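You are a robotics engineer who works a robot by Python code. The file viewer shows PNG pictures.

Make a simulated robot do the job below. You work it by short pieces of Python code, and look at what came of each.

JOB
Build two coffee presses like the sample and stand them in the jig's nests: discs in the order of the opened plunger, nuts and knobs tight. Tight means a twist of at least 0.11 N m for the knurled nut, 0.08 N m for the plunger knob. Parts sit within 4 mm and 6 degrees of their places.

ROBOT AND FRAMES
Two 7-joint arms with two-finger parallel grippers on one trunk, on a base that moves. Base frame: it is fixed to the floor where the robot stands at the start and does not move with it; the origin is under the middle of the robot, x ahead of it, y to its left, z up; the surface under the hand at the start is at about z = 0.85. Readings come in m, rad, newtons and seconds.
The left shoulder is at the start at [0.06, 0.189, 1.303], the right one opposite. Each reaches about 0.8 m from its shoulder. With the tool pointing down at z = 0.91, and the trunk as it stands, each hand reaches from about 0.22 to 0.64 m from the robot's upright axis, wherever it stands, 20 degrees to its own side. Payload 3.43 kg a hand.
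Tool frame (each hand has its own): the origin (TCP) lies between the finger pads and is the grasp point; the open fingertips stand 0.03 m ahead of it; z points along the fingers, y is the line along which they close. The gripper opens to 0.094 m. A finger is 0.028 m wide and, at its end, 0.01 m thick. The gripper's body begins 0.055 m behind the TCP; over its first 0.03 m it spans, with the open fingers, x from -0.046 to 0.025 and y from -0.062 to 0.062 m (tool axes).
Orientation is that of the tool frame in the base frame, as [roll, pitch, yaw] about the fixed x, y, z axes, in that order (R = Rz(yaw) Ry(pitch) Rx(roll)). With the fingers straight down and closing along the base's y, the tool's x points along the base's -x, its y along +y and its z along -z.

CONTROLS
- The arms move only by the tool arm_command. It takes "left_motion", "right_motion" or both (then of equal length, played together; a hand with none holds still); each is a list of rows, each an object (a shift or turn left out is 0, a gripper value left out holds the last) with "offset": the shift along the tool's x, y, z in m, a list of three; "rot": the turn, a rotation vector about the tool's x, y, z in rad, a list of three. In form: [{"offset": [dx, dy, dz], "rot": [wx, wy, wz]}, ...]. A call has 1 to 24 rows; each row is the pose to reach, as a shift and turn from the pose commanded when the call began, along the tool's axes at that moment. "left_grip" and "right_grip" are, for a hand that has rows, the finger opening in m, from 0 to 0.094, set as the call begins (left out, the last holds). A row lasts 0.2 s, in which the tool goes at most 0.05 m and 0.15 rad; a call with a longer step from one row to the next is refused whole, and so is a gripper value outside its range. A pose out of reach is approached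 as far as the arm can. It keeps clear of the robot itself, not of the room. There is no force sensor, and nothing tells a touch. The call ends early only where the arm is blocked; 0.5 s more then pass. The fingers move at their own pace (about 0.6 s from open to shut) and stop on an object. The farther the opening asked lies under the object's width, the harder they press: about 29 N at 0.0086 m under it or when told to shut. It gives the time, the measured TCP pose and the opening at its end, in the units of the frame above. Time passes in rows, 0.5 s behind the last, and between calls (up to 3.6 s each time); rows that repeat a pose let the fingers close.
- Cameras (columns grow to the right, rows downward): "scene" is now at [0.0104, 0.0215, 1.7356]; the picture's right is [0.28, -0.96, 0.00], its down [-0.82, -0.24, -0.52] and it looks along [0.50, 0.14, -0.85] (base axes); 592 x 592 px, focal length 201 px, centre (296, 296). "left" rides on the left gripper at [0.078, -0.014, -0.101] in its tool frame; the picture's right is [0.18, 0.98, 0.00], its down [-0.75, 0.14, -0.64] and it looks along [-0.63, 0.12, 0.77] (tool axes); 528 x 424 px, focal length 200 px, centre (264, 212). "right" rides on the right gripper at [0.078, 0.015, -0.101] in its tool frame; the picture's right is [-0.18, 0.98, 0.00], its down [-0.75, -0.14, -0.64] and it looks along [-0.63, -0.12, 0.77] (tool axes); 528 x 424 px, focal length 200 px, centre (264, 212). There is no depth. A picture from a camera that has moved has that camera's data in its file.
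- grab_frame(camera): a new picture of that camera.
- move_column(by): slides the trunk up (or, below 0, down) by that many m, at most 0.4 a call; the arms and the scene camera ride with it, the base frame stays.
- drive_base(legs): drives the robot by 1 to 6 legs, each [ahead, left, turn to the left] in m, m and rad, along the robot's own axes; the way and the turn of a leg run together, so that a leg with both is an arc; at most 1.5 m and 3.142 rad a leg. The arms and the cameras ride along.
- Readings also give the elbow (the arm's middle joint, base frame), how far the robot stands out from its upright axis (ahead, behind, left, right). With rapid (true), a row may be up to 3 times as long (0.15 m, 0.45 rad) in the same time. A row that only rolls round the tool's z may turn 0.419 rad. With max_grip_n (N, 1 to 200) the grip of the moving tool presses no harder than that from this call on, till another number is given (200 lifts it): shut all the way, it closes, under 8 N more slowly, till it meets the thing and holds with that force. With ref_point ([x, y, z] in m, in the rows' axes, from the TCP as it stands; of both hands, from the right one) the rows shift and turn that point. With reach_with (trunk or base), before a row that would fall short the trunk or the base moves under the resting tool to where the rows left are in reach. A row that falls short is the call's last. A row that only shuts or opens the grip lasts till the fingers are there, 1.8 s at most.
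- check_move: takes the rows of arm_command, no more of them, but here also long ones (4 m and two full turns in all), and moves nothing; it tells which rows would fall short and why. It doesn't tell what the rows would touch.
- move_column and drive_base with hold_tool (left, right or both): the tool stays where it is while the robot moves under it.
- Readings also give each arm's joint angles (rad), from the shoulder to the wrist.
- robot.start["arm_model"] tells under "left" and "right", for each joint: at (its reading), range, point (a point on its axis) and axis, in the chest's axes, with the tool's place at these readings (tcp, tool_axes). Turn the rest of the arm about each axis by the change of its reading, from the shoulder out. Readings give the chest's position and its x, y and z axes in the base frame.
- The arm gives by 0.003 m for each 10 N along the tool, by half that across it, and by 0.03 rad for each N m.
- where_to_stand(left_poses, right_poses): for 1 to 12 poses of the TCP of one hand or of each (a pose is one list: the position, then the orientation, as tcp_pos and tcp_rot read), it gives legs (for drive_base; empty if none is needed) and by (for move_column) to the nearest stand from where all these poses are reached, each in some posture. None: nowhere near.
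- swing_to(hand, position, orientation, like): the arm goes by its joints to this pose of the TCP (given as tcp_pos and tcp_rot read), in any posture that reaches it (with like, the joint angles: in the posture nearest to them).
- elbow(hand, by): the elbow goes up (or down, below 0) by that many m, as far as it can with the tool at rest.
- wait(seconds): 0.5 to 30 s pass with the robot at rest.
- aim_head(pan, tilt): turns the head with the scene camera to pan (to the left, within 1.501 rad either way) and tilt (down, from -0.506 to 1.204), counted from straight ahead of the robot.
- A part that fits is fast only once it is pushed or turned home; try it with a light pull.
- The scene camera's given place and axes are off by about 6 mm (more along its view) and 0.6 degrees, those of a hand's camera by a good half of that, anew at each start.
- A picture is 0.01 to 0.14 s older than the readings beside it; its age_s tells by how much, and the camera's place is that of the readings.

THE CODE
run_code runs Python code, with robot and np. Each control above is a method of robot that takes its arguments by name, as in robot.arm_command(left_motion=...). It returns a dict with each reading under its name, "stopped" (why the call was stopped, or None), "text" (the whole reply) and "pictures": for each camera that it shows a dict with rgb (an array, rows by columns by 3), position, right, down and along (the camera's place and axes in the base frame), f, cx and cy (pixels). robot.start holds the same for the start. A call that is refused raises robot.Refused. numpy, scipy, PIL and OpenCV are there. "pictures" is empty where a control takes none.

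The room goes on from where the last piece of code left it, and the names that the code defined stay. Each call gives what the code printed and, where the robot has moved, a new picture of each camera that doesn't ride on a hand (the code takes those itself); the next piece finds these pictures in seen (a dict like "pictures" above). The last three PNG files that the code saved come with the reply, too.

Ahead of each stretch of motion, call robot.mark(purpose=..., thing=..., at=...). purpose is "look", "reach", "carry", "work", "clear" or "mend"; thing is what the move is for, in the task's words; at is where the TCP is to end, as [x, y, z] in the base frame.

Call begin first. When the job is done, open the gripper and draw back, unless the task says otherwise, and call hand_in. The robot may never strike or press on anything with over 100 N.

Request:
begin()

```text
The code runs in /workdir/runs/start0.
time: 0.0
left_tcp_pos: [0.328, 0.4274, 1.1203]
left_tcp_rot: [3.141, -0.003, -3.14]
left_gripper_width: 0.0937
left_joint angles: [0.728, 0.33, 0.456, 1.815, 0.0, 0.541, -0.728]
left_elbow: [0.198, 0.3135, 1.5427]
right_tcp_pos: [0.3319, -0.1109, 1.1097]
right_tcp_rot: [-3.139, -0.002, -3.141]
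right_gripper_width: 0.0939
right_joint angles: [-0.279, 0.309, 0.309, 2.224, 0.0, 0.3, 0.279]
right_elbow: [0.2222, -0.1456, 1.5647]
trunk travel left (down, up): [-0.875, 0.115]
robot x, y, heading: [0.0013, 0.0018, 0.004]
stands out: [0.383, 0.23, 0.49, 0.269]
chest position: [0.0018, 0.001, 1.3017]
chest axes: [[1.0, 0.0, -0.0011], [0.0, 1.0, -0.0009], [0.0011, 0.0009, 1.0]]
head pan, tilt: [0.283, 1.025]
at 0 s; pictures: scene
```

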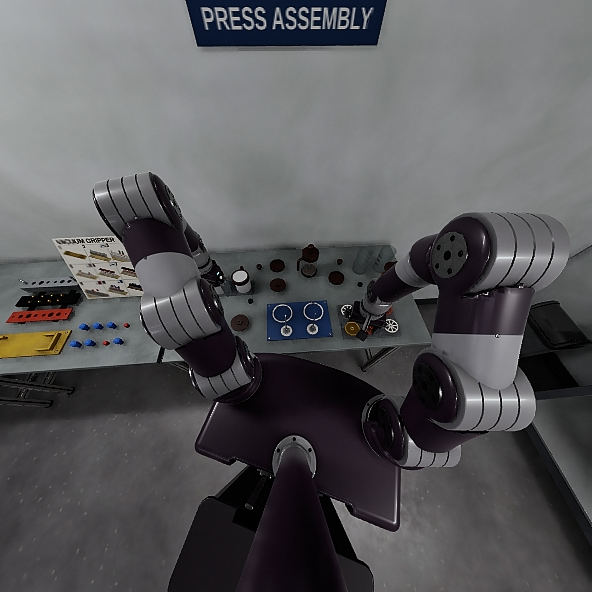

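```python
from PIL import Image
import cv2, json
print(robot.start.keys())
print(robot.start['arm_model'])
def save(p,name,box=None,s=1):
    im=Image.fromarray(p['rgb'] if isinstance(p,dict) else p)
    if box: im=im.crop(box)
    if s!=1: im=im.resize((int(im.width*s),int(im.height*s)),Image.LANCZOS)
    im.save(name)
S=robot.grab_frame(camera='scene')['pictures']['scene']
L=robot.grab_frame(camera='left')['pictures']['left']
R=robot.grab_frame(camera='right')['pictures']['right']
save(S,'s.png',(190,220,430,370),5)
save(L,'l.png',None,2); save(R,'r.png',None,2)
for p in (S,L,R): print({k:v for k,v in p.items() if k!='rgb'})
```

```text
dict_keys(['stopped', 'text', 'time', 'left_tcp_pos', 'left_tcp_rot', 'left_gripper_width', 'left_joint angles', 'left_elbow', 'right_tcp_pos', 'right_tcp_rot', 'right_gripper_width', 'right_joint angles', 'right_elbow', 'trunk travel left (down, up)', 'robot x, y, heading', 'stands out', 'chest position', 'chest axes', 'head pan, tilt', 'pictures', 'arm_model'])
{'left': {'at': [0.72833, 0.32917, 0.45623, 1.81444, -0.00017, 0.54158, -0.72833], 'range': [[-2.25147, 2.25147], [-0.31416, 2.70526], [-0.45379, 1.65806], [0.03491, 2.56563], [-2.86234, 2.86234], [-2.00713, 0.95993], [-3.00197, 3.00197]], 'point': [[0.0586, 0.1877, -0.0994], [0.0585, 0.1876, 0.0006], [0.0966, 0.2216, 0.151], [0.1986, 0.3126, 0.2389], [0.2542, 0.3622, 0.1827], [0.3251, 0.4254, 0.0252], [0.3252, 0.4255, -0.0448]], 'axis': [[-0.0011, -0.0009, 1.0], [-0.6657, 0.7462, -0.0001], [-0.6657, 0.7462, -0.0001], [-0.6657, 0.7462, -0.0001], [-0.3857, -0.344, 0.8561], [-0.6656, 0.7463, 0.0], [-0.0012, -0.001, 1.0]], 'slides': [False, False, False, False, False, False, False], 'tcp': [0.3253, 0.4256, -0.1798], 'tool_axes': [[-1.0, 0.0001, -0.0012], [0.0001, 1.0, 0.001], [0.0012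, 0.001, -1.0]]}, 'right': {'at': [-0.27838, 0.30962, 0.30927, 2.22303, -0.00017, 0.30002, 0.27873], 'range': [[-2.25147, 2.25147], [-0.31416, 2.70526], [-0.45379, 1.65806], [0.03491, 2.56563], [-2.86234, 2.86234], [-2.00713, 0.95993], [-3.00197, 3.00197]], 'point': [[0.0586, -0.19, -0.0997], [0.0585, -0.1901, 0.0003], [0.1048, -0.1769, 0.1516], [0.2204, -0.1439, 0.2609], [0.2769, -0.1277, 0.1886], [0.3294, -0.1126, 0.0129], [0.3294, -0.1126, -0.0571]], 'axis': [[0.0011, 0.0009, -1.0], [-0.2749, 0.9615, 0.0006], [-0.2749, 0.9615, 0.0006], [-0.2749, 0.9615, 0.0006], [0.285, 0.0821, -0.955], [-0.2751, 0.9614, 0.0005], [0.001, 0.0008, -1.0]], 'slides': [False, False, False, False, False, False, False], 'tcp': [0.3296, -0.1125, -0.1921], 'tool_axes': [[-1.0, 0.0, -0.001], [0.0, 1.0, 0.0008], [0.001, 0.0008, -1.0]]}}
{'position': array([0.0104, 0.0215, 1.7356]), 'right': array([ 2.787e-01, -9.604e-01,  6.000e-04]), 'down': array([-0.8208, -0.2385, -0.5191]), 'along': array([ 0.4986,  0.1442, -0.8547]), 'f': 201.1, 'cx': 296.0, 'cy': 296.0, 'age_s': 0.036}
{'position': array([0.2515, 0.4151, 1.2202]), 'right': array([-1.848e-01,  9.828e-01,  8.000e-04]), 'down': array([0.7546, 0.1414, 0.6407]), 'along': array([ 0.6296,  0.119 , -0.7678]), 'f': 200.4, 'cx': 264.0, 'cy': 212.0, 'age_s': 0.027}
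{'position': array([ 0.2551, -0.0937,  1.2112]), 'right': array([ 1.838e-01,  9.830e-01, -5.000e-04]), 'down': array([ 0.7544, -0.1407,  0.6411]), 'along': array([ 0.6301, -0.1182, -0.7675]), 'f': 200.4, 'cx': 264.0, 'cy': 212.0, 'age_s': 0.017}
at 0 s; pictures: s.png, l.png, r.png
```

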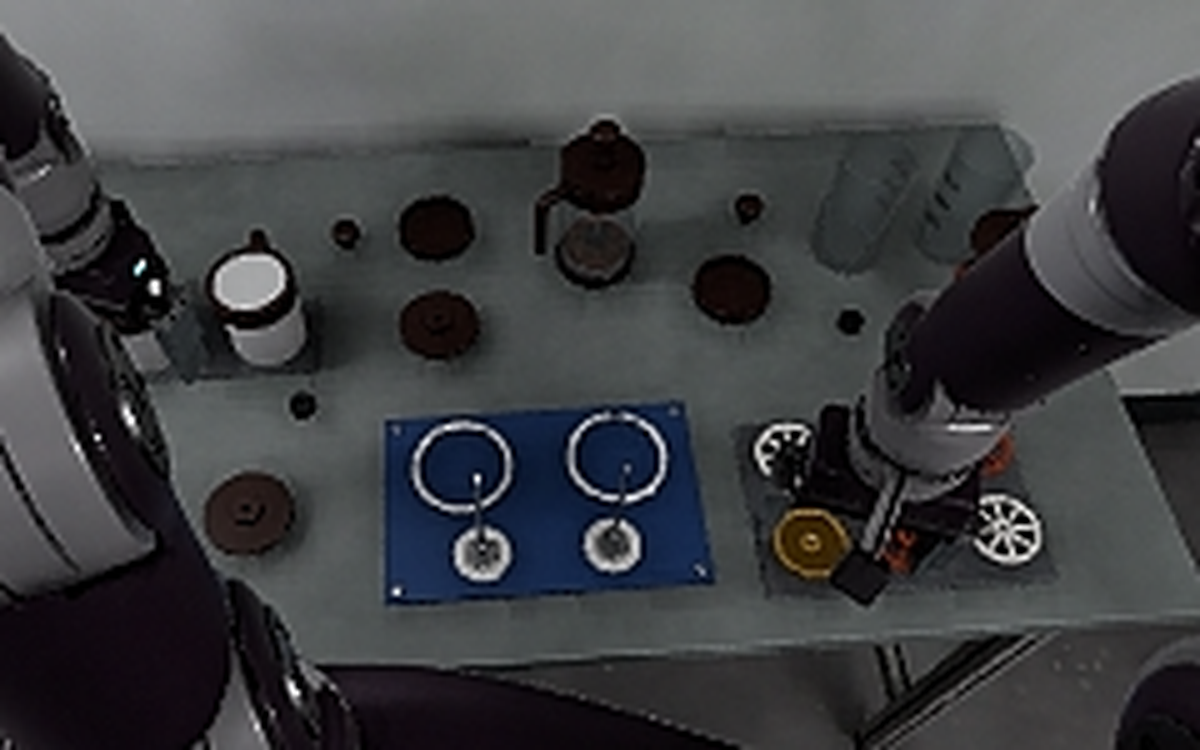

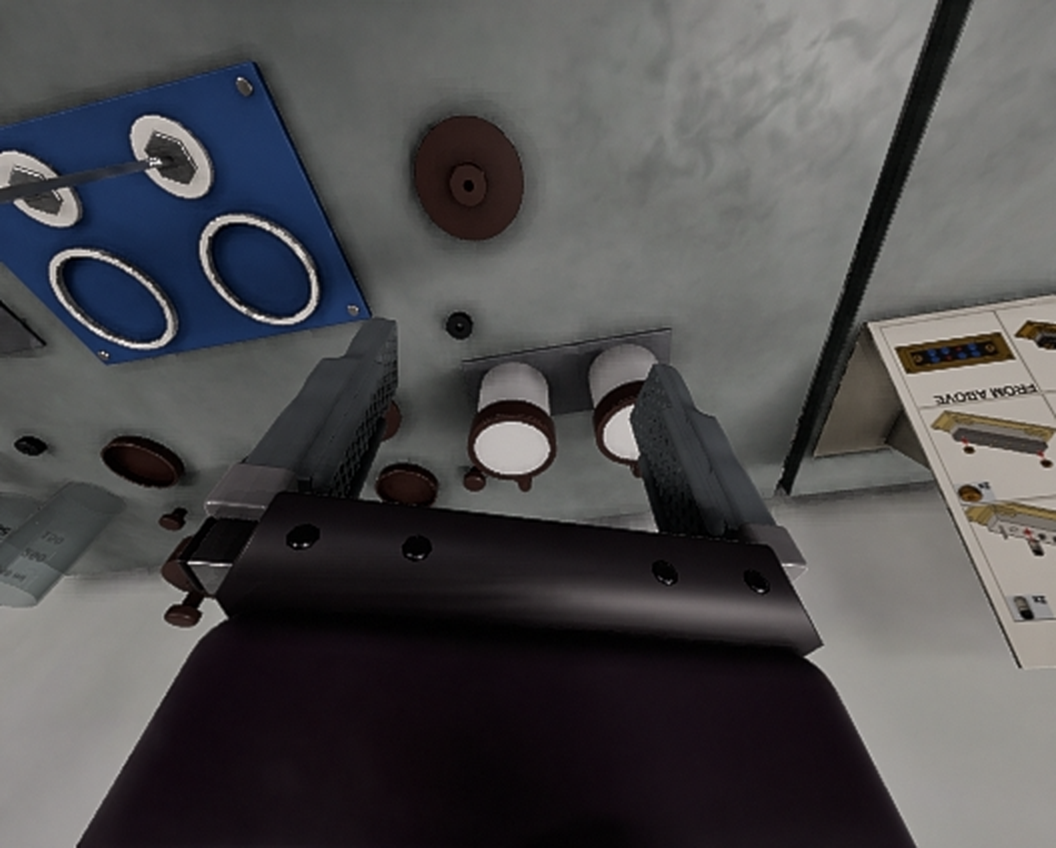

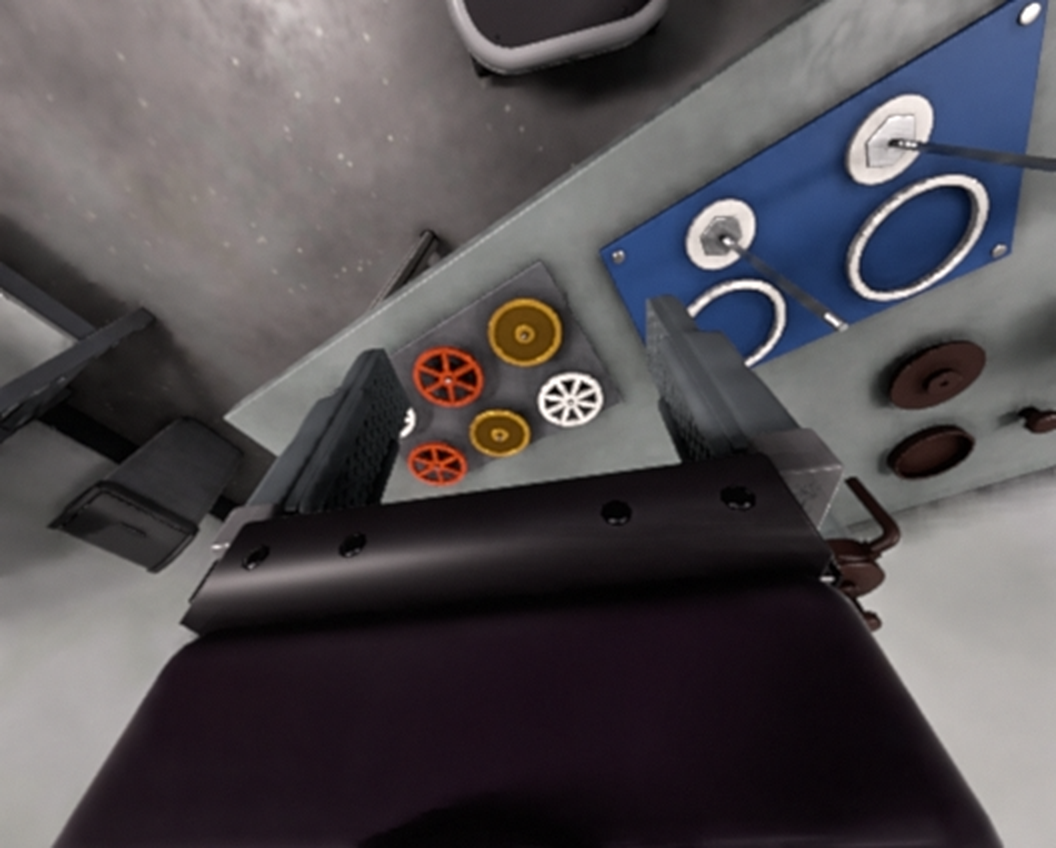

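```python
from scipy.spatial.transform import Rotation as Rot
def proj(p,X):
    X=np.asarray(X,float)-p['position']
    z=X@p['along']
    return np.stack([p['cx']+p['f']*(X@p['right'])/z,p['cy']+p['f']*(X@p['down'])/z],-1)
def ray(p,u,v):
    d=p['along']+p['right']*(u-p['cx'])/p['f']+p['down']*(v-p['cy'])/p['f']
    return d/np.linalg.norm(d)
def onz(p,u,v,z):
    d=ray(p,u,v); return p['position']+d*(z-p['position'][2])/d[2]
def top(p,z,x0,x1,y0,y1,res=0.001,grid=0.05,gain=1.0):
    xs=np.arange(x1,x0,-res); ys=np.arange(y1,y0,-res)
    Y,X=np.meshgrid(ys,xs)
    P=np.stack([X,Y,np.full_like(X,z)],-1)
    uv=proj(p,P).astype(np.float32)
    im=cv2.remap(p['rgb'],uv[...,0]-0.5,uv[...,1]-0.5,cv2.INTER_CUBIC)
    im=np.clip(255*(im/255.)**(1/gain),0,255).astype(np.uint8).copy()
    if grid:
        for x in np.arange(np.ceil(x0/grid)*grid,x1,grid):
            r=int(round((x1-x)/res)); cv2.line(im,(0,r),(12,r),(255,255,0),1); cv2.putText(im,'%.2f'%x,(14,r+4),0,0.4,(255,255,0),1)
            for y in np.arange(np.ceil(y0/grid)*grid,y1,grid):
                c=int(round((y1-y)/res)); cv2.drawMarker(im,(c,r),(0,255,255),cv2.MARKER_CROSS,5,1)
        for y in np.arange(np.ceil(y0/grid)*grid,y1,grid):
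            c=int(round((y1-y)/res)); cv2.line(im,(c,0),(c,12),(255,255,0),1); cv2.putText(im,'%.2f'%y,(c-14,24),0,0.4,(255,255,0),1)
    return im
save(top(S,0.85,0.15,0.85,-0.45,0.65,gain=1.5),'s.png')
save(top(L,0.85,0.15,0.85,-0.45,0.65,gain=1.5),'l.png')
save(top(R,0.85,0.15,0.85,-0.45,0.65,gain=1.5),'r.png')
```

```text
at 0 s; pictures: s.png, l.png, r.png
```

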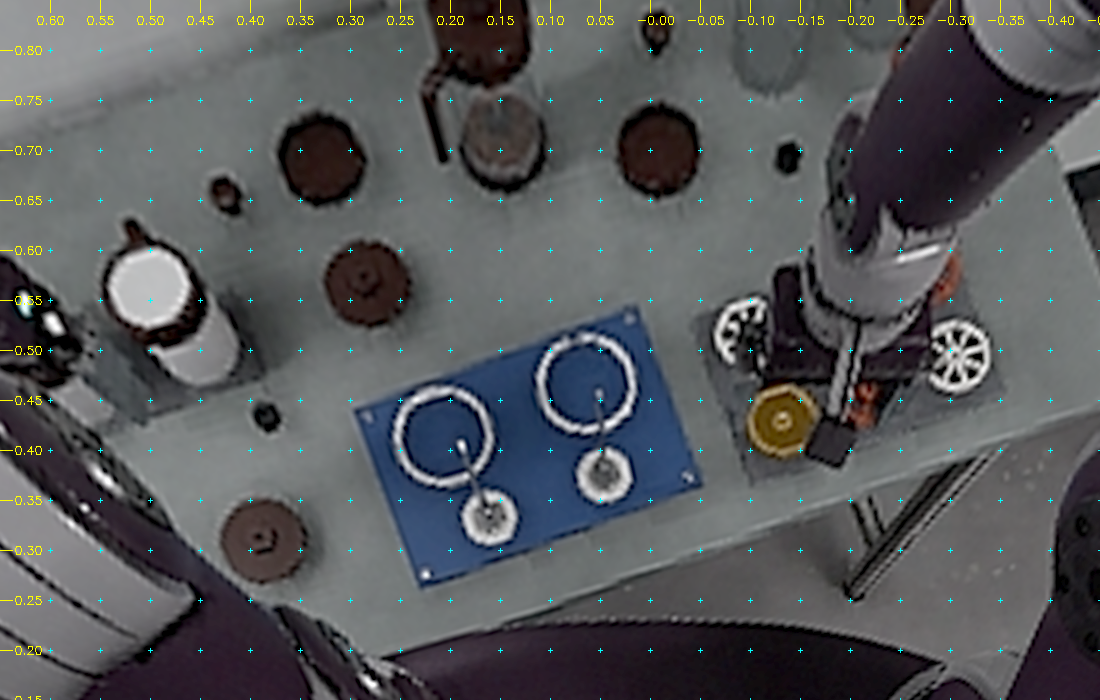

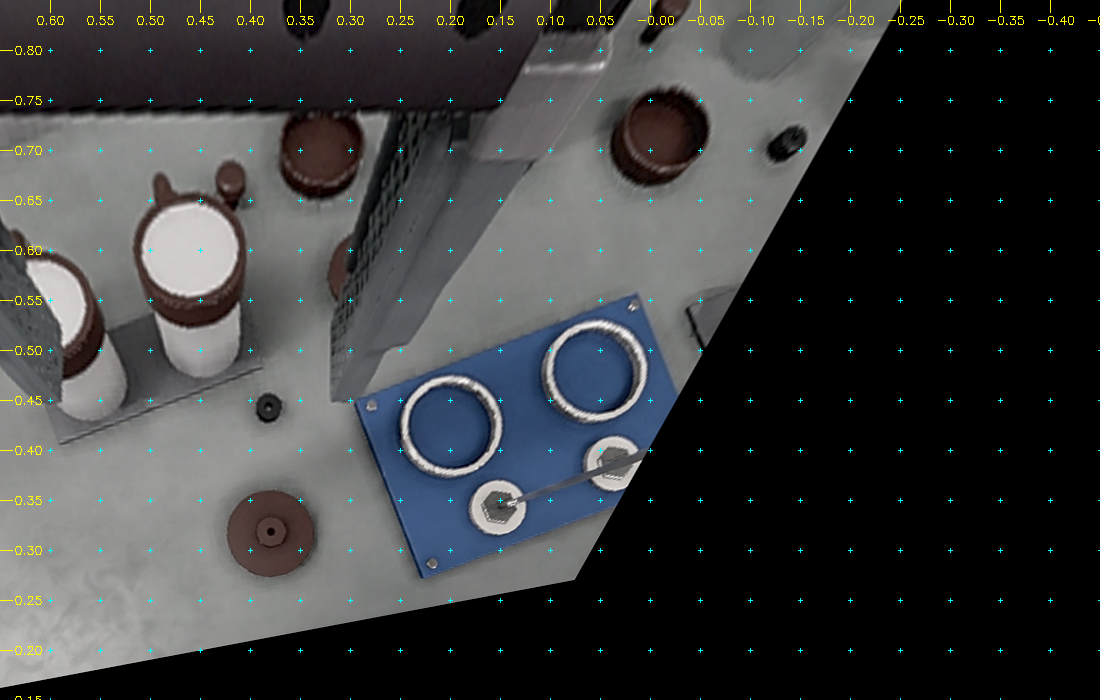

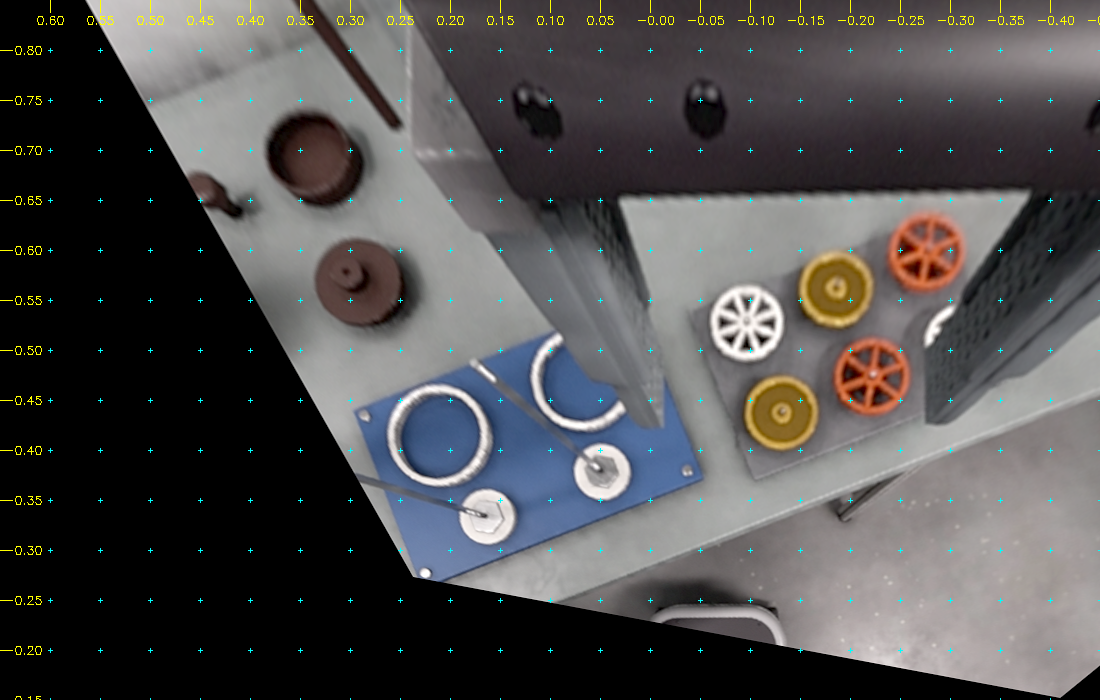

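```python
def shot(cam,n=4):
    ps=[robot.grab_frame(camera=cam)['pictures'][cam] for i in range(n)]
    p=dict(ps[-1]); p['rgb']=np.mean([q['rgb'].astype(float) for q in ps],0).round().astype(np.uint8)
    p['spread']=float(np.std([q['rgb'].astype(float) for q in ps],0).mean())
    p['pos_sd']=np.std([q['position'] for q in ps],0)
    return p
def gam(im,g=1.6): return np.clip(255*(im/255.)**(1/g),0,255).astype(np.uint8)
def crop(p,name,box,s,g=1.5):
    save(gam(p['rgb'],g),name,box,s)
S0=shot('scene',8);L0=shot('left',6);R0=shot('right',6)
print(S0['spread'],L0['spread'],R0['spread'],L0['pos_sd'])
crop(S0,'s.png',(220,230,410,310),7,1.8)
crop(L0,'l.png',(0,20,350,330),3.5)
crop(R0,'r.png',(180,30,528,330),3.5)
print(robot.wait.__doc__)
print([m for m in dir(robot) if not m.startswith('_')])
```

```text
0.6853962569387402 4.352451463807183 2.1923131814027736 [0.00000000e+00 5.55111512e-17 0.00000000e+00]
None
['Refused', 'start']
at 0 s; pictures: s.png, l.png, r.png
```

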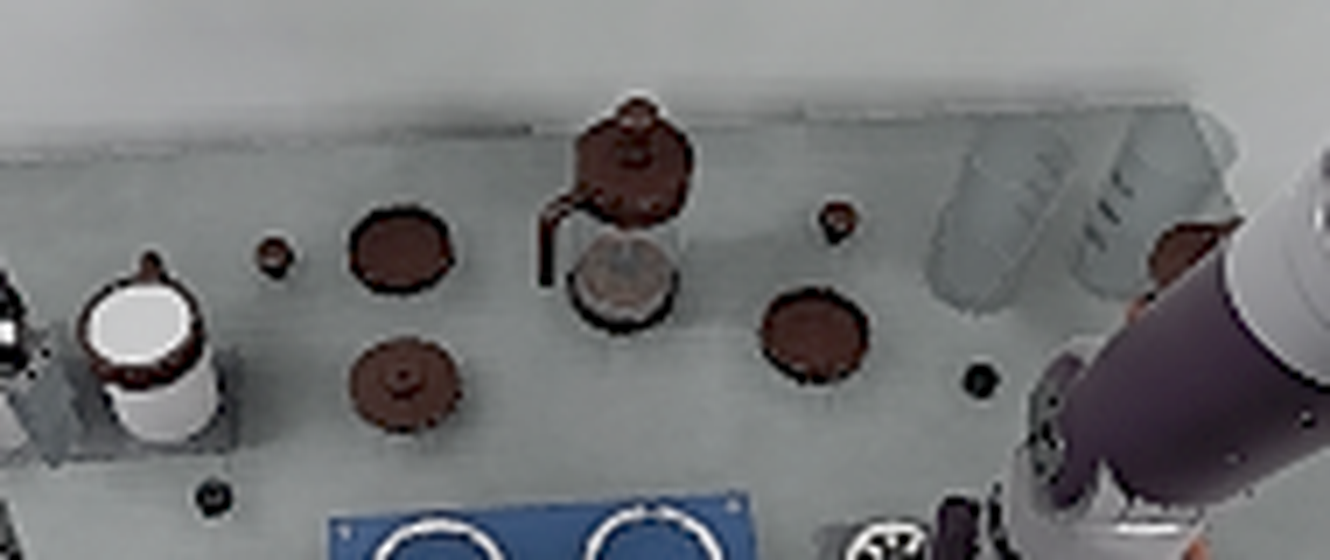

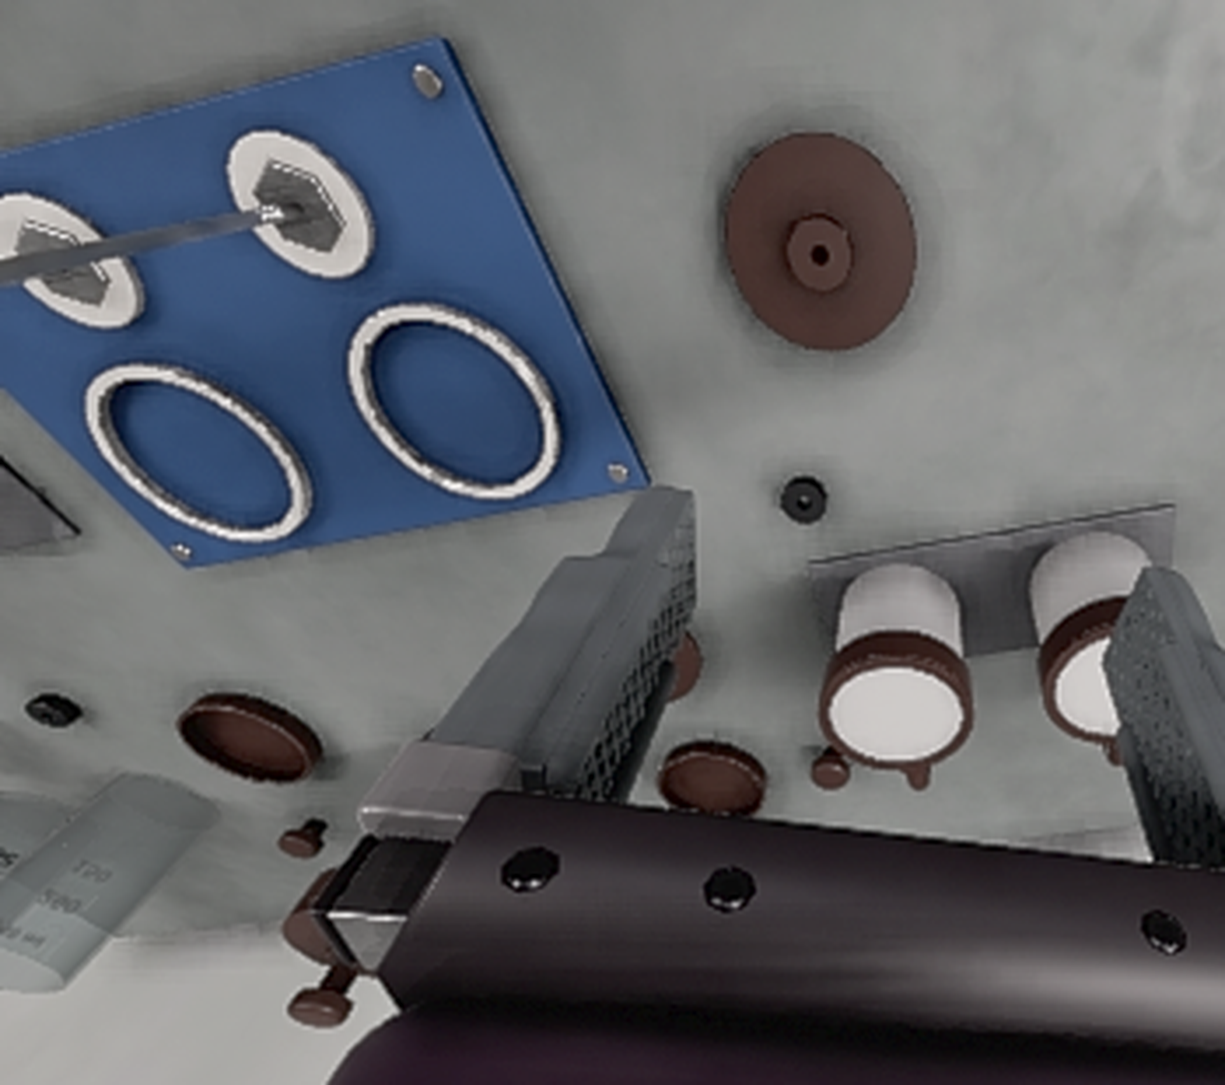

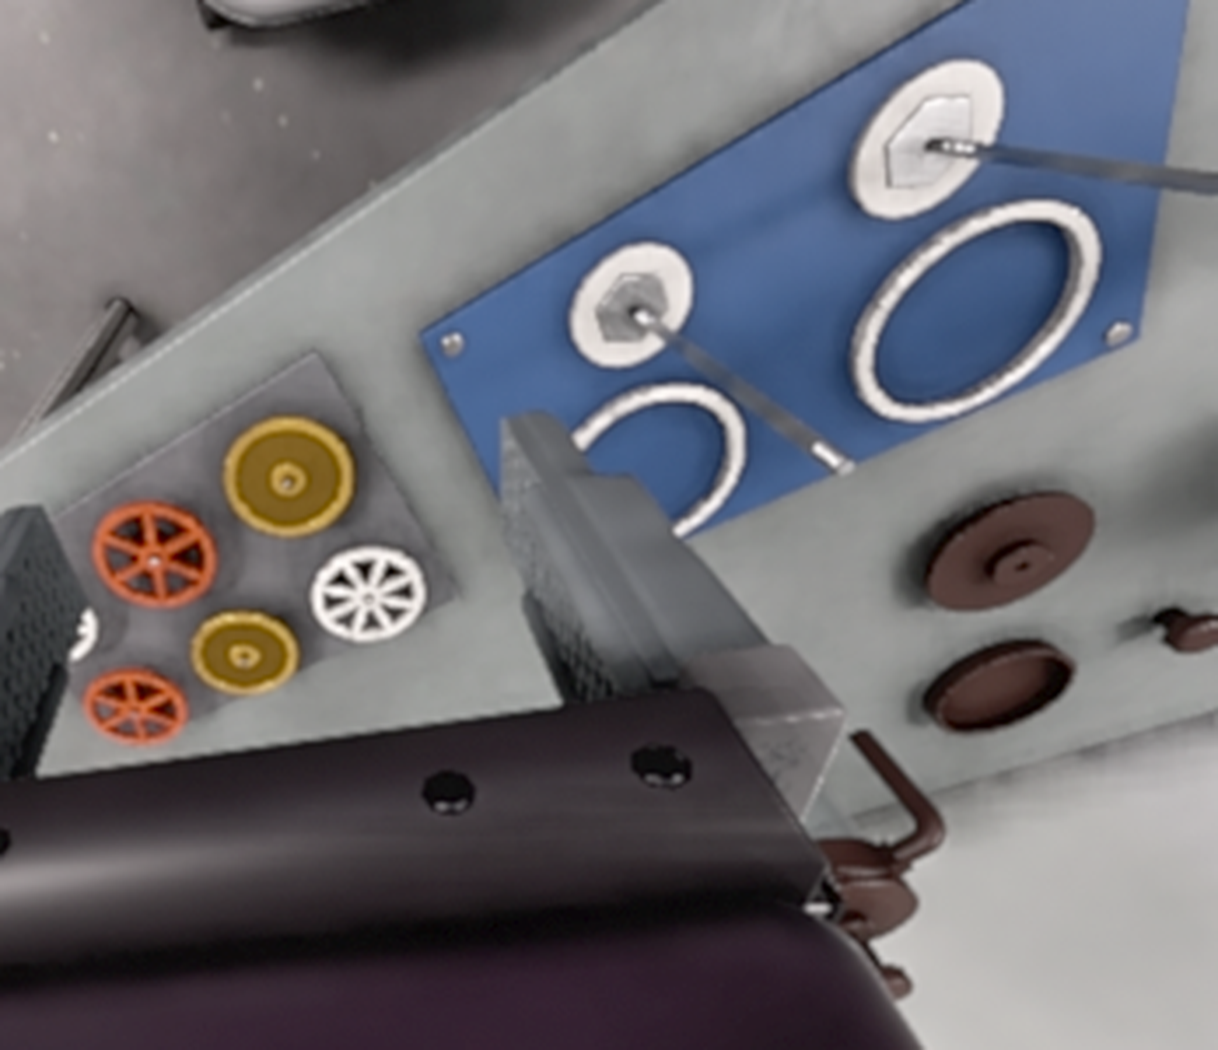

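```python
AM=robot.start['arm_model']
def rv(v): return Rot.from_rotvec(v).as_matrix()
def eul(e): return Rot.from_euler('xyz',e).as_matrix()
def toeul(Rm): return Rot.from_matrix(Rm).as_euler('xyz')
def fk(h,q,pts=False):
    m=AM[h]; Rm=np.eye(3); t=np.zeros(3); P=[];A=[]
    for i in range(7):
        a=np.array(m['axis'][i]);a=a/np.linalg.norm(a); p=np.array(m['point'][i])
        P.append(Rm@p+t);A.append(Rm@a)
        Ri=rv(a*(q[i]-m['at'][i])); t=Rm@(p-Ri@p)+t; Rm=Rm@Ri
    pos=Rm@np.array(m['tcp'])+t; Rt=Rm@np.array(m['tool_axes']).T
    return (pos,Rt,np.array(P),np.array(A)) if pts else (pos,Rt)
def ik(h,pos,Rt,q0,it=150):
    lo,hi=np.array(AM[h]['range']).T; q=np.array(q0,float)
    for k in range(it):
        p,Rm,P,A=fk(h,q,True)
        e=np.r_[pos-p,0.3*Rot.from_matrix(Rt@Rm.T).as_rotvec()]
        if np.linalg.norm(e)<1e-4: break
        J=np.r_[np.cross(A,p-P).T,0.3*A.T]
        w=np.ones(7)
        for _ in range(3):
            Jw=J*w; dq=w*(Jw.T@np.linalg.solve(Jw@Jw.T+1e-4*np.eye(6),e))
            bad=((q<=lo+0.021)&(dq<0))|((q>=hi-0.021)&(dq>0))
            if not bad.any(): break
            w[bad]=0
        dq*=min(1,0.3/(np.abs(dq).max()+1e-9)); q=np.clip(q+dq,lo+0.02,hi-0.02)
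    return q,np.linalg.norm(e)
def tri(obs):
    A=np.zeros((3,3));b=np.zeros(3)
    for p,u,v in obs:
        d=ray(p,u,v);M=np.eye(3)-np.outer(d,d);A+=M;b+=M@p['position']
    X=np.linalg.solve(A,b)
    return X,[np.round(proj(p,X)-[u,v],1) for p,u,v in obs]
np.set_printoptions(precision=4,suppress=True,linewidth=160)
l=lambda x,y:(L0,x/3.5,20+y/3.5); r=lambda x,y:(R0,180+x/3.5,30+y/3.5); s=lambda x,y:(S0,220+x/7,230+y/7)
print('screw FL',tri([l(427,82),(R0,515,7)]))
print('screw BL',tri([l(618,472),r(1119,334)]))
print('sock L',tri([l(300,204),r(926,140)]))
print('sock R',tri([l(62,262),r(632,306)]))
print('lid2 hole',tri([r(1023,566),s(403,376)]))
print('sample knob',tri([l(320,1008),s(637,113)]))
print('knob r',tri([l(300,843),s(838,217)]))
print('knob l',tri([l(830,770),r(1192,632),s(274,255)]))
print('nut r',tri([l(52,712),s(980,380)]))
print('nut l',tri([l(804,500),s(213,495)]))
print('band top',tri([l(896,712),s(140,323)]))
print('rod R tip',tri([r(848,467),(S0,190+627/5,220+467/5)]))
print('base r',tri([l(248,742),s(815,332)]))
print('base l',tri([l(712,785),r(1003,690),s(402,247)]))
a=onz(S0,190+388/5,220+604/5,0.855);b=onz(S0,190+714/5,220+581/5,0.855);print(a,b,np.degrees(np.arctan2(*(a-b)[[1,0]]))-90)
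print(onz(S0,392,267,1.0),onz(S0,392,267,0.95))
D=[np.pi,0,np.pi+0.35]
print(robot.where_to_stand(left_poses=[[0.69,0.33,0.88]+D,[0.65,0.42,0.88]+D],right_poses=[[0.81,-0.005,0.88]+D,[0.84,-0.23,0.99]+D])['text'])
```

```text
screw FL (array([0.2819, 0.2209, 0.8554]), [array([-0.8, -4.3]), array([-1.9,  5.1])])
screw BL (array([0.4365, 0.2817, 0.8561]), [array([ 0.1, -2.2]), array([-0.2,  2.5])])
sock L (array([0.3351, 0.158 , 0.8575]), [array([-0.7, -3.4]), array([-0.6,  3.6])])
sock R (array([0.3787, 0.0459, 0.8586]), [array([-0.7, -2.8]), array([0.1, 2.6])])
lid2 hole (array([0.5593, 0.2806, 0.8715]), [array([-0.1,  0.2]), array([-0. ,  0.1])])
sample knob (array([0.7112, 0.1499, 1.0341]), [array([-0.3, -0.9]), array([-0.1, -0.4])])
knob r (array([ 0.8154, -0.0035,  0.8637]), [array([-0.3, -1.1]), array([-0.1, -0.6])])
knob l (array([0.6439, 0.4186, 0.8664]), [array([ 0.1, -1. ]), array([0.1, 1.5]), array([-0.1,  0.1])])
nut r (array([ 0.7001, -0.1361,  0.8494]), [array([-0.6, -2.2]), array([-0. , -1.1])])
nut l (array([0.4342, 0.3823, 0.8591]), [array([ 0.1, -1.5]), array([ 0.1, -0.5])])
band top (array([0.5015, 0.4472, 0.9505]), [array([-0.1, -0.3]), array([-0.1, -0.1])])
rod R tip (array([0.3719, 0.0456, 1.025 ]), [array([ 0.4, -2.4]), array([ 0.2, -0.5])])
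base r (array([ 0.7044, -0.0066,  0.8539]), [array([-0.4, -1.6]), array([-0.1, -0.8])])
base l (array([0.6863, 0.3294, 0.859 ]), [array([-0.5, -1. ]), array([-0.8,  1.1]), array([-0.6, -0.1])])
[0.2612 0.2272 0.855 ] [ 0.3646 -0.0513  0.855 ] 20.37485289898541
[ 0.7181 -0.2426  1.    ] [ 0.7662 -0.2605  0.95  ]
legs: [[0.3, 0.075, 0.0], [0.0, 0.0, 0.262]]
by: 0.0
at 0 s; pictures: scene
```

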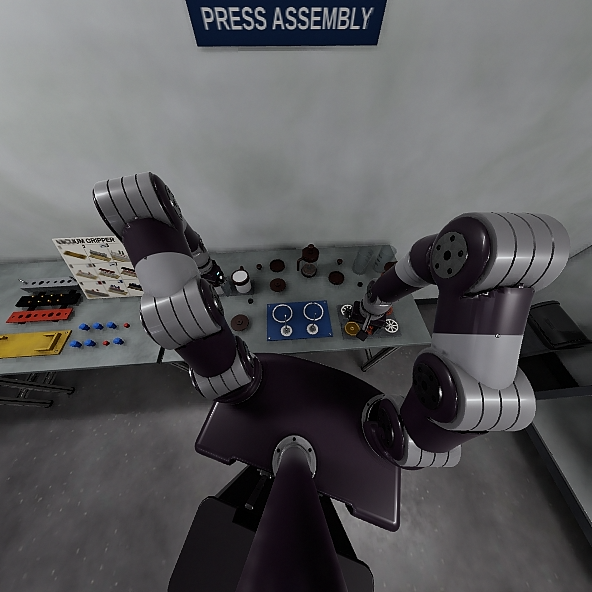

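```python
PSI=0.355
RT=rv([0,0,PSI])
def T(X): return np.asarray(X,float)@RT      # base -> table frame
def B(X): return np.asarray(X,float)@RT.T    # table -> base
Rdown=np.diag([-1.,1,-1])
def ori(yaw,tilt=0): return rv([0,0,np.radians(yaw)])@rv([0,-np.radians(tilt),0])@Rdown
for n,X in dict(rodL=(0.335,0.158,0),rodR=(0.378,0.046,0),knobr=(0.8154,-0.0035,0),knobl=(0.644,0.4186,0),basel=(0.686,0.329,0),opened=(0.72,-0.245,0),nutr=(0.7,-0.136,0),nutl=(0.434,0.382,0)).items(): print(n,T(X))
print(robot.start['left_tcp_pos'],robot.start['left_joint angles'],robot.start['left_tcp_rot'],robot.start['chest position'])
def orbit_test(h,rod,stand,zc,tilt=40,z=0.885):
    out=[]
    for sgn in (1,-1):
        q=np.array(AM['right']['at'])*([1,1,1,1,1,1,1] if h=='right' else [1,1,1,1,1,1,1]); res=[]
        for y in range(0,200*sgn,10*sgn):
            Rt=ori(y,tilt); p=np.array([rod[0]-stand[0],rod[1]-stand[1],z-zc])-Rt[:,2]*0.02
            q,e=ik(h,p,Rt,q)
            if e>1e-3: break
            res.append(y)
        out.append(res[-1] if res else None)
    return out
for su in (0,0.05,0.1,0.14):
  for zc in (1.303,1.4):
    print(su,zc,[(h,rod[1],orbit_test(h,rod,(su,-0.06),zc)) for h in('left','right') for rod in ((0.369,0.032),(0.369,-0.088))])
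```

```text
rodL [0.369  0.0317 0.    ]
rodR [ 0.3704 -0.0883  0.    ]
knobr [ 0.7633 -0.2867  0.    ]
knobl [0.7493 0.1687 0.    ]
basel [0.7576 0.07   0.    ]
opened [ 0.5899 -0.48    0.    ]
nutr [ 0.6091 -0.3708  0.    ]
nutl [0.5397 0.2073 0.    ]
[0.328, 0.4274, 1.1203] [0.728, 0.33, 0.456, 1.815, 0.0, 0.541, -0.728] [3.141, -0.003, -3.14] [0.0018, 0.001, 1.3017]
0 1.303 [('left', 0.032, [120, -160]), ('left', -0.088, [100, -170]), ('right', 0.032, [20, -50]), ('right', -0.088, [170, -110])]
0 1.4 [('left', 0.032, [120, -160]), ('left', -0.088, [90, -160]), ('right', 0.032, [150, -60]), ('right', -0.088, [170, -110])]
0.05 1.303 [('left', 0.032, [120, -160]), ('left', -0.088, [100, -180]), ('right', 0.032, [20, -60]), ('right', -0.088, [170, -110])]
0.05 1.4 [('left', 0.032, [120, -160]), ('left', -0.088, [100, -180]), ('right', 0.032, [170, -80]), ('right', -0.088, [170, -110])]
0.1 1.303 [('left', 0.032, [120, -170]), ('left', -0.088, [100, -190]), ('right', 0.032, [190, -90]), ('right', -0.088, [180, -110])]
0.1 1.4 [('left', 0.032, [120, -170]), ('left', -0.088, [100, -190]), ('right', 0.032, [190, -90]), ('right', -0.088, [180, -110])]
0.14 1.303 [('left', 0.032, [120, -180]), ('left', -0.088, [90, -190]), ('right', 0.032, [190, -80]), ('right', -0.088, [190, -100])]
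0.14 1.4 [('left', 0.032, [120, -180]), ('left', -0.088, [90, -190]), ('right', 0.032, [190, -80]), ('right', -0.088, [190, -100])]
at 0 s; pictures: none, as the robot has not moved
```

```python
LOG=[]; PICS={}
def tp(p):
    q=dict(p)
    for k in('position','right','down','along'): q[k]=T(p[k])
    return q
def state(r):
    st={'time':r['time']}
    for h in('left','right'):
        st[h]=dict(p=T(r[h+'_tcp_pos']),R=RT.T@eul(r[h+'_tcp_rot']),w=r[h+'_gripper_width'],q=np.array(r[h+'_joint angles']),elbow=T(r[h+'_elbow']))
    st['chest']=T(r['chest position']); st['chestR']=RT.T@np.array(r['chest axes']).T; st['base']=r['robot x, y, heading']
    return st
def snap(cam,name,n=6):
    rs=[robot.grab_frame(camera=cam) for i in range(n)]
    p=tp(rs[-1]['pictures'][cam]); p['rgb']=np.mean([q['pictures'][cam]['rgb'].astype(float) for q in rs],0).round().astype(np.uint8)
    p['cam']=cam; p['name']=name
    try: p['st']=state(rs[-1])
    except Exception as e: p['st']=ST
    PICS[name]=p; return p
ST=state(robot.start)
snap('left','L0');snap('right','R0');snap('scene','S0',3)
print(robot.grab_frame(camera='left')['text'])
robot.mark(purpose='reach',thing='stand square at the jig',at=[0.40,-0.035,1.11])
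r_=robot.drive_base(legs=[[0.040,-0.054,0.355]])
print(r_['text']); ST=state(r_)
snap('left','L1');snap('right','R1');snap('scene','S1',3)
crop(PICS['S1'],'s.png',(230,230,480,380),5,1.6)
crop(PICS['L1'],'l.png',None,2,1.3);crop(PICS['R1'],'r.png',None,2,1.3)
```

```text
taken
time: 1.7
left_tcp_pos: [0.2047, 0.4704, 1.1199]
left_tcp_rot: [-3.141, -0.002, -2.784]
left_gripper_width: 0.0937
left_joint angles: [0.73, 0.33, 0.456, 1.813, 0.0, 0.545, -0.73]
left_elbow: [0.1252, 0.3194, 1.5439]
right_tcp_pos: [0.3974, -0.0323, 1.1093]
right_tcp_rot: [-3.141, -0.002, -2.783]
right_gripper_width: 0.0939
right_joint angles: [-0.279, 0.309, 0.309, 2.224, -0.003, 0.302, 0.283]
right_elbow: [0.3042, -0.102, 1.5648]
trunk travel left (down, up): [-0.875, 0.115]
robot x, y, heading: [0.0516, -0.0492, 0.359]
stands out: [0.382, 0.245, 0.491, 0.268]
chest position: [0.0485, -0.0426, 1.3039]
chest axes: [[0.9367, 0.3501, -0.0007], [-0.3501, 0.9367, -0.0013], [0.0002, 0.0015, 1.0]]
head pan, tilt: [0.283, 1.025]
at 2 s; pictures: scene, s.png, l.png, r.png
```

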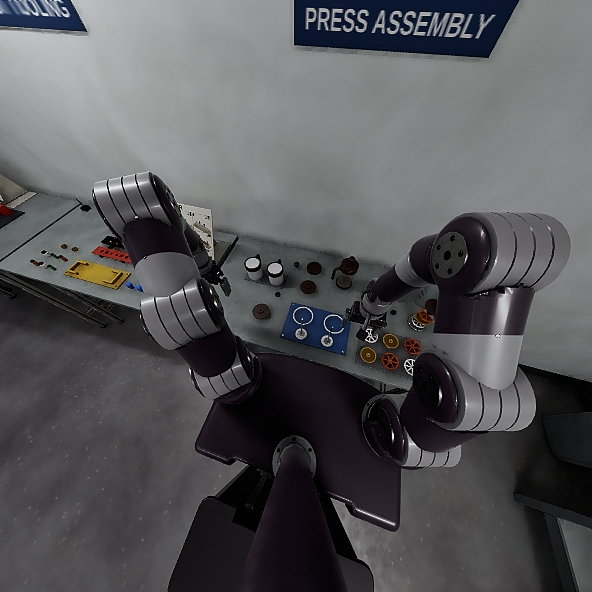

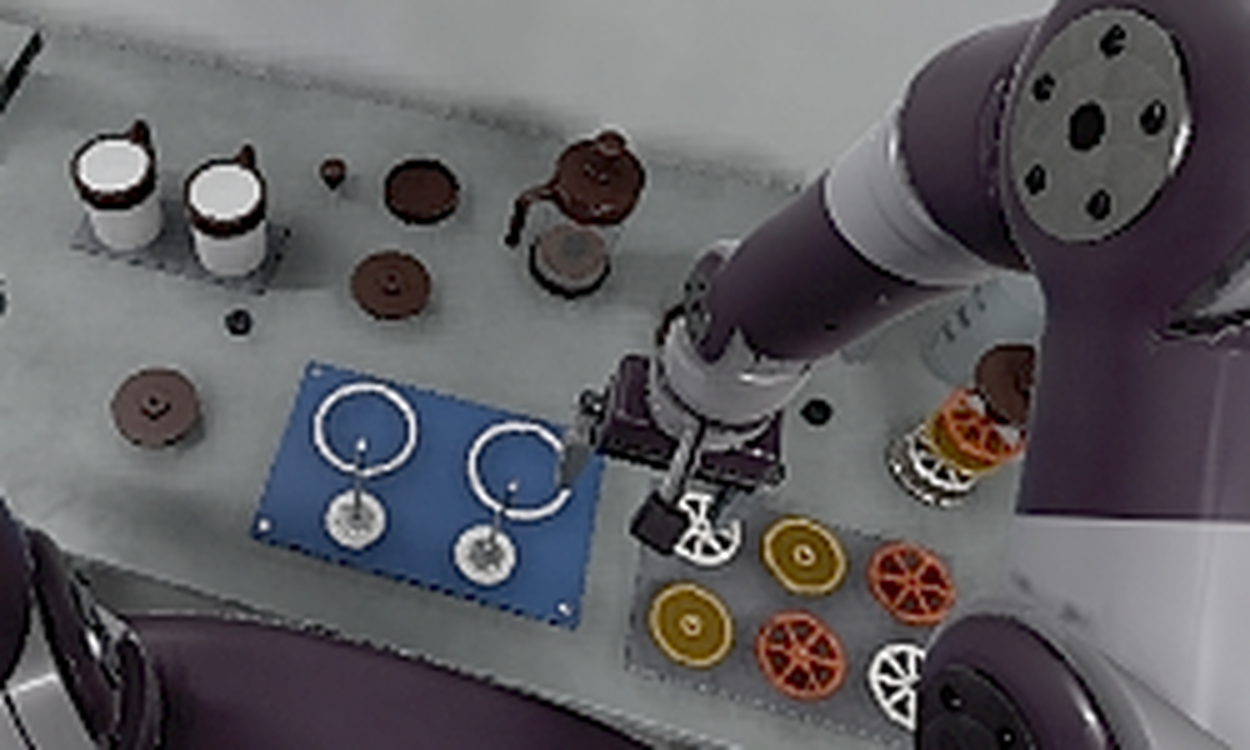

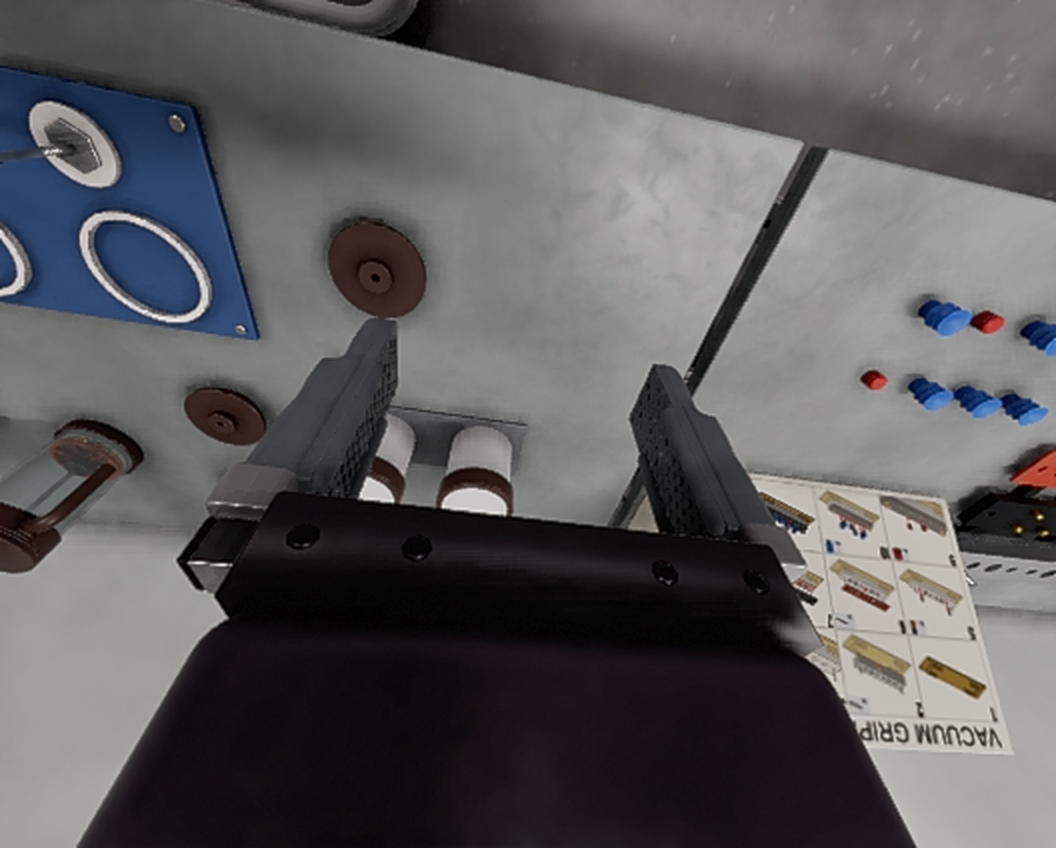

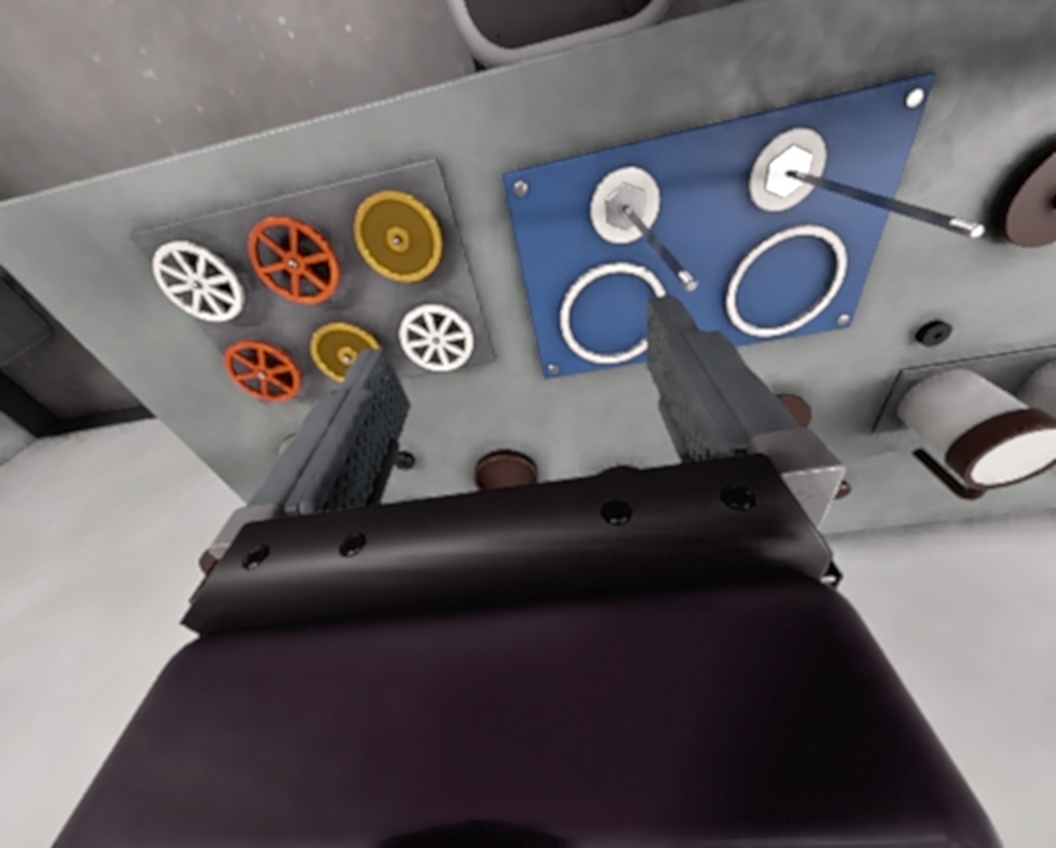

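```python
def zoom(p,u,v,w=40,h=None,s=8,g=1.3,marks=None,grid=10):
    h=h or w; u0,v0=int(round(u-w/2)),int(round(v-h/2))
    im=np.array(Image.fromarray(gam(p['rgb'],g)).crop((u0,v0,u0+w,v0+h)).resize((w*s,h*s),Image.BICUBIC))
    if grid:
        for a in range((u0//grid+1)*grid,u0+w,grid):
            cv2.line(im,((a-u0)*s,0),((a-u0)*s,8),(0,255,255),1); cv2.putText(im,str(a),((a-u0)*s-12,20),0,0.4,(0,255,255),1)
        for a in range((v0//grid+1)*grid,v0+h,grid):
            cv2.line(im,(0,(a-v0)*s),(8,(a-v0)*s),(0,255,255),1); cv2.putText(im,str(a),(10,(a-v0)*s+4),0,0.4,(0,255,255),1)
    if marks is not None:
        for m in np.atleast_2d(marks):
            if np.all(np.abs(m)<1e4): cv2.circle(im,(int((m[0]-u0)*s*16-8),int((m[1]-v0)*s*16-8)),20,(0,255,0),-1,cv2.LINE_AA,4)
    return im
def sheet(ims,name,cols=3):
    H=max(i.shape[0] for i in ims);W=max(i.shape[1] for i in ims);rows=-(-len(ims)//cols)
    o=np.zeros((rows*(H+4),min(cols,len(ims))*(W+4),3),np.uint8)
    for k,i in enumerate(ims): o[(k//cols)*(H+4):(k//cols)*(H+4)+i.shape[0],(k%cols)*(W+4):(k%cols)*(W+4)+i.shape[1]]=i
    save(o,name)
P=PICS
sheet([zoom(P['R1'],155,140,190,150,6)],'a.png')
sheet([zoom(P['R1'],375,115,250,150,5)],'b.png')
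sheet([zoom(P['S1'],422,315,50,50,12,1.6),zoom(P['L1'],40,245,80,100,7,1.8)],'c.png')
for n in('R0','R1','L0','L1'):
    p=P[n];h=p['cam'];s_=p['st'][h]
    print(n,s_['R'].T@(p['position']-s_['p']),s_['R'].T@p['along'],s_['R'].T@p['right'],s_['p'])
```

```text
R0 [ 0.077   0.017  -0.1014] [-0.6316 -0.1166  0.7665] [-0.1844  0.9829 -0.0024] [ 0.2727 -0.2194  1.1097]
R1 [ 0.0761  0.0172 -0.1016] [-0.6317 -0.1203  0.7657] [-0.1837  0.983   0.0029] [ 0.3614 -0.1684  1.1093]
L0 [ 0.0768 -0.0121 -0.0997] [-0.6321  0.1175  0.766 ] [0.1832 0.9831 0.0003] [0.4561 0.2867 1.1203]
L1 [ 0.0761 -0.0135 -0.101 ] [-0.6309  0.1172  0.7669] [0.1849 0.9827 0.002 ] [0.3554 0.3699 1.1199]
at 2 s; pictures: a.png, b.png, c.png
```

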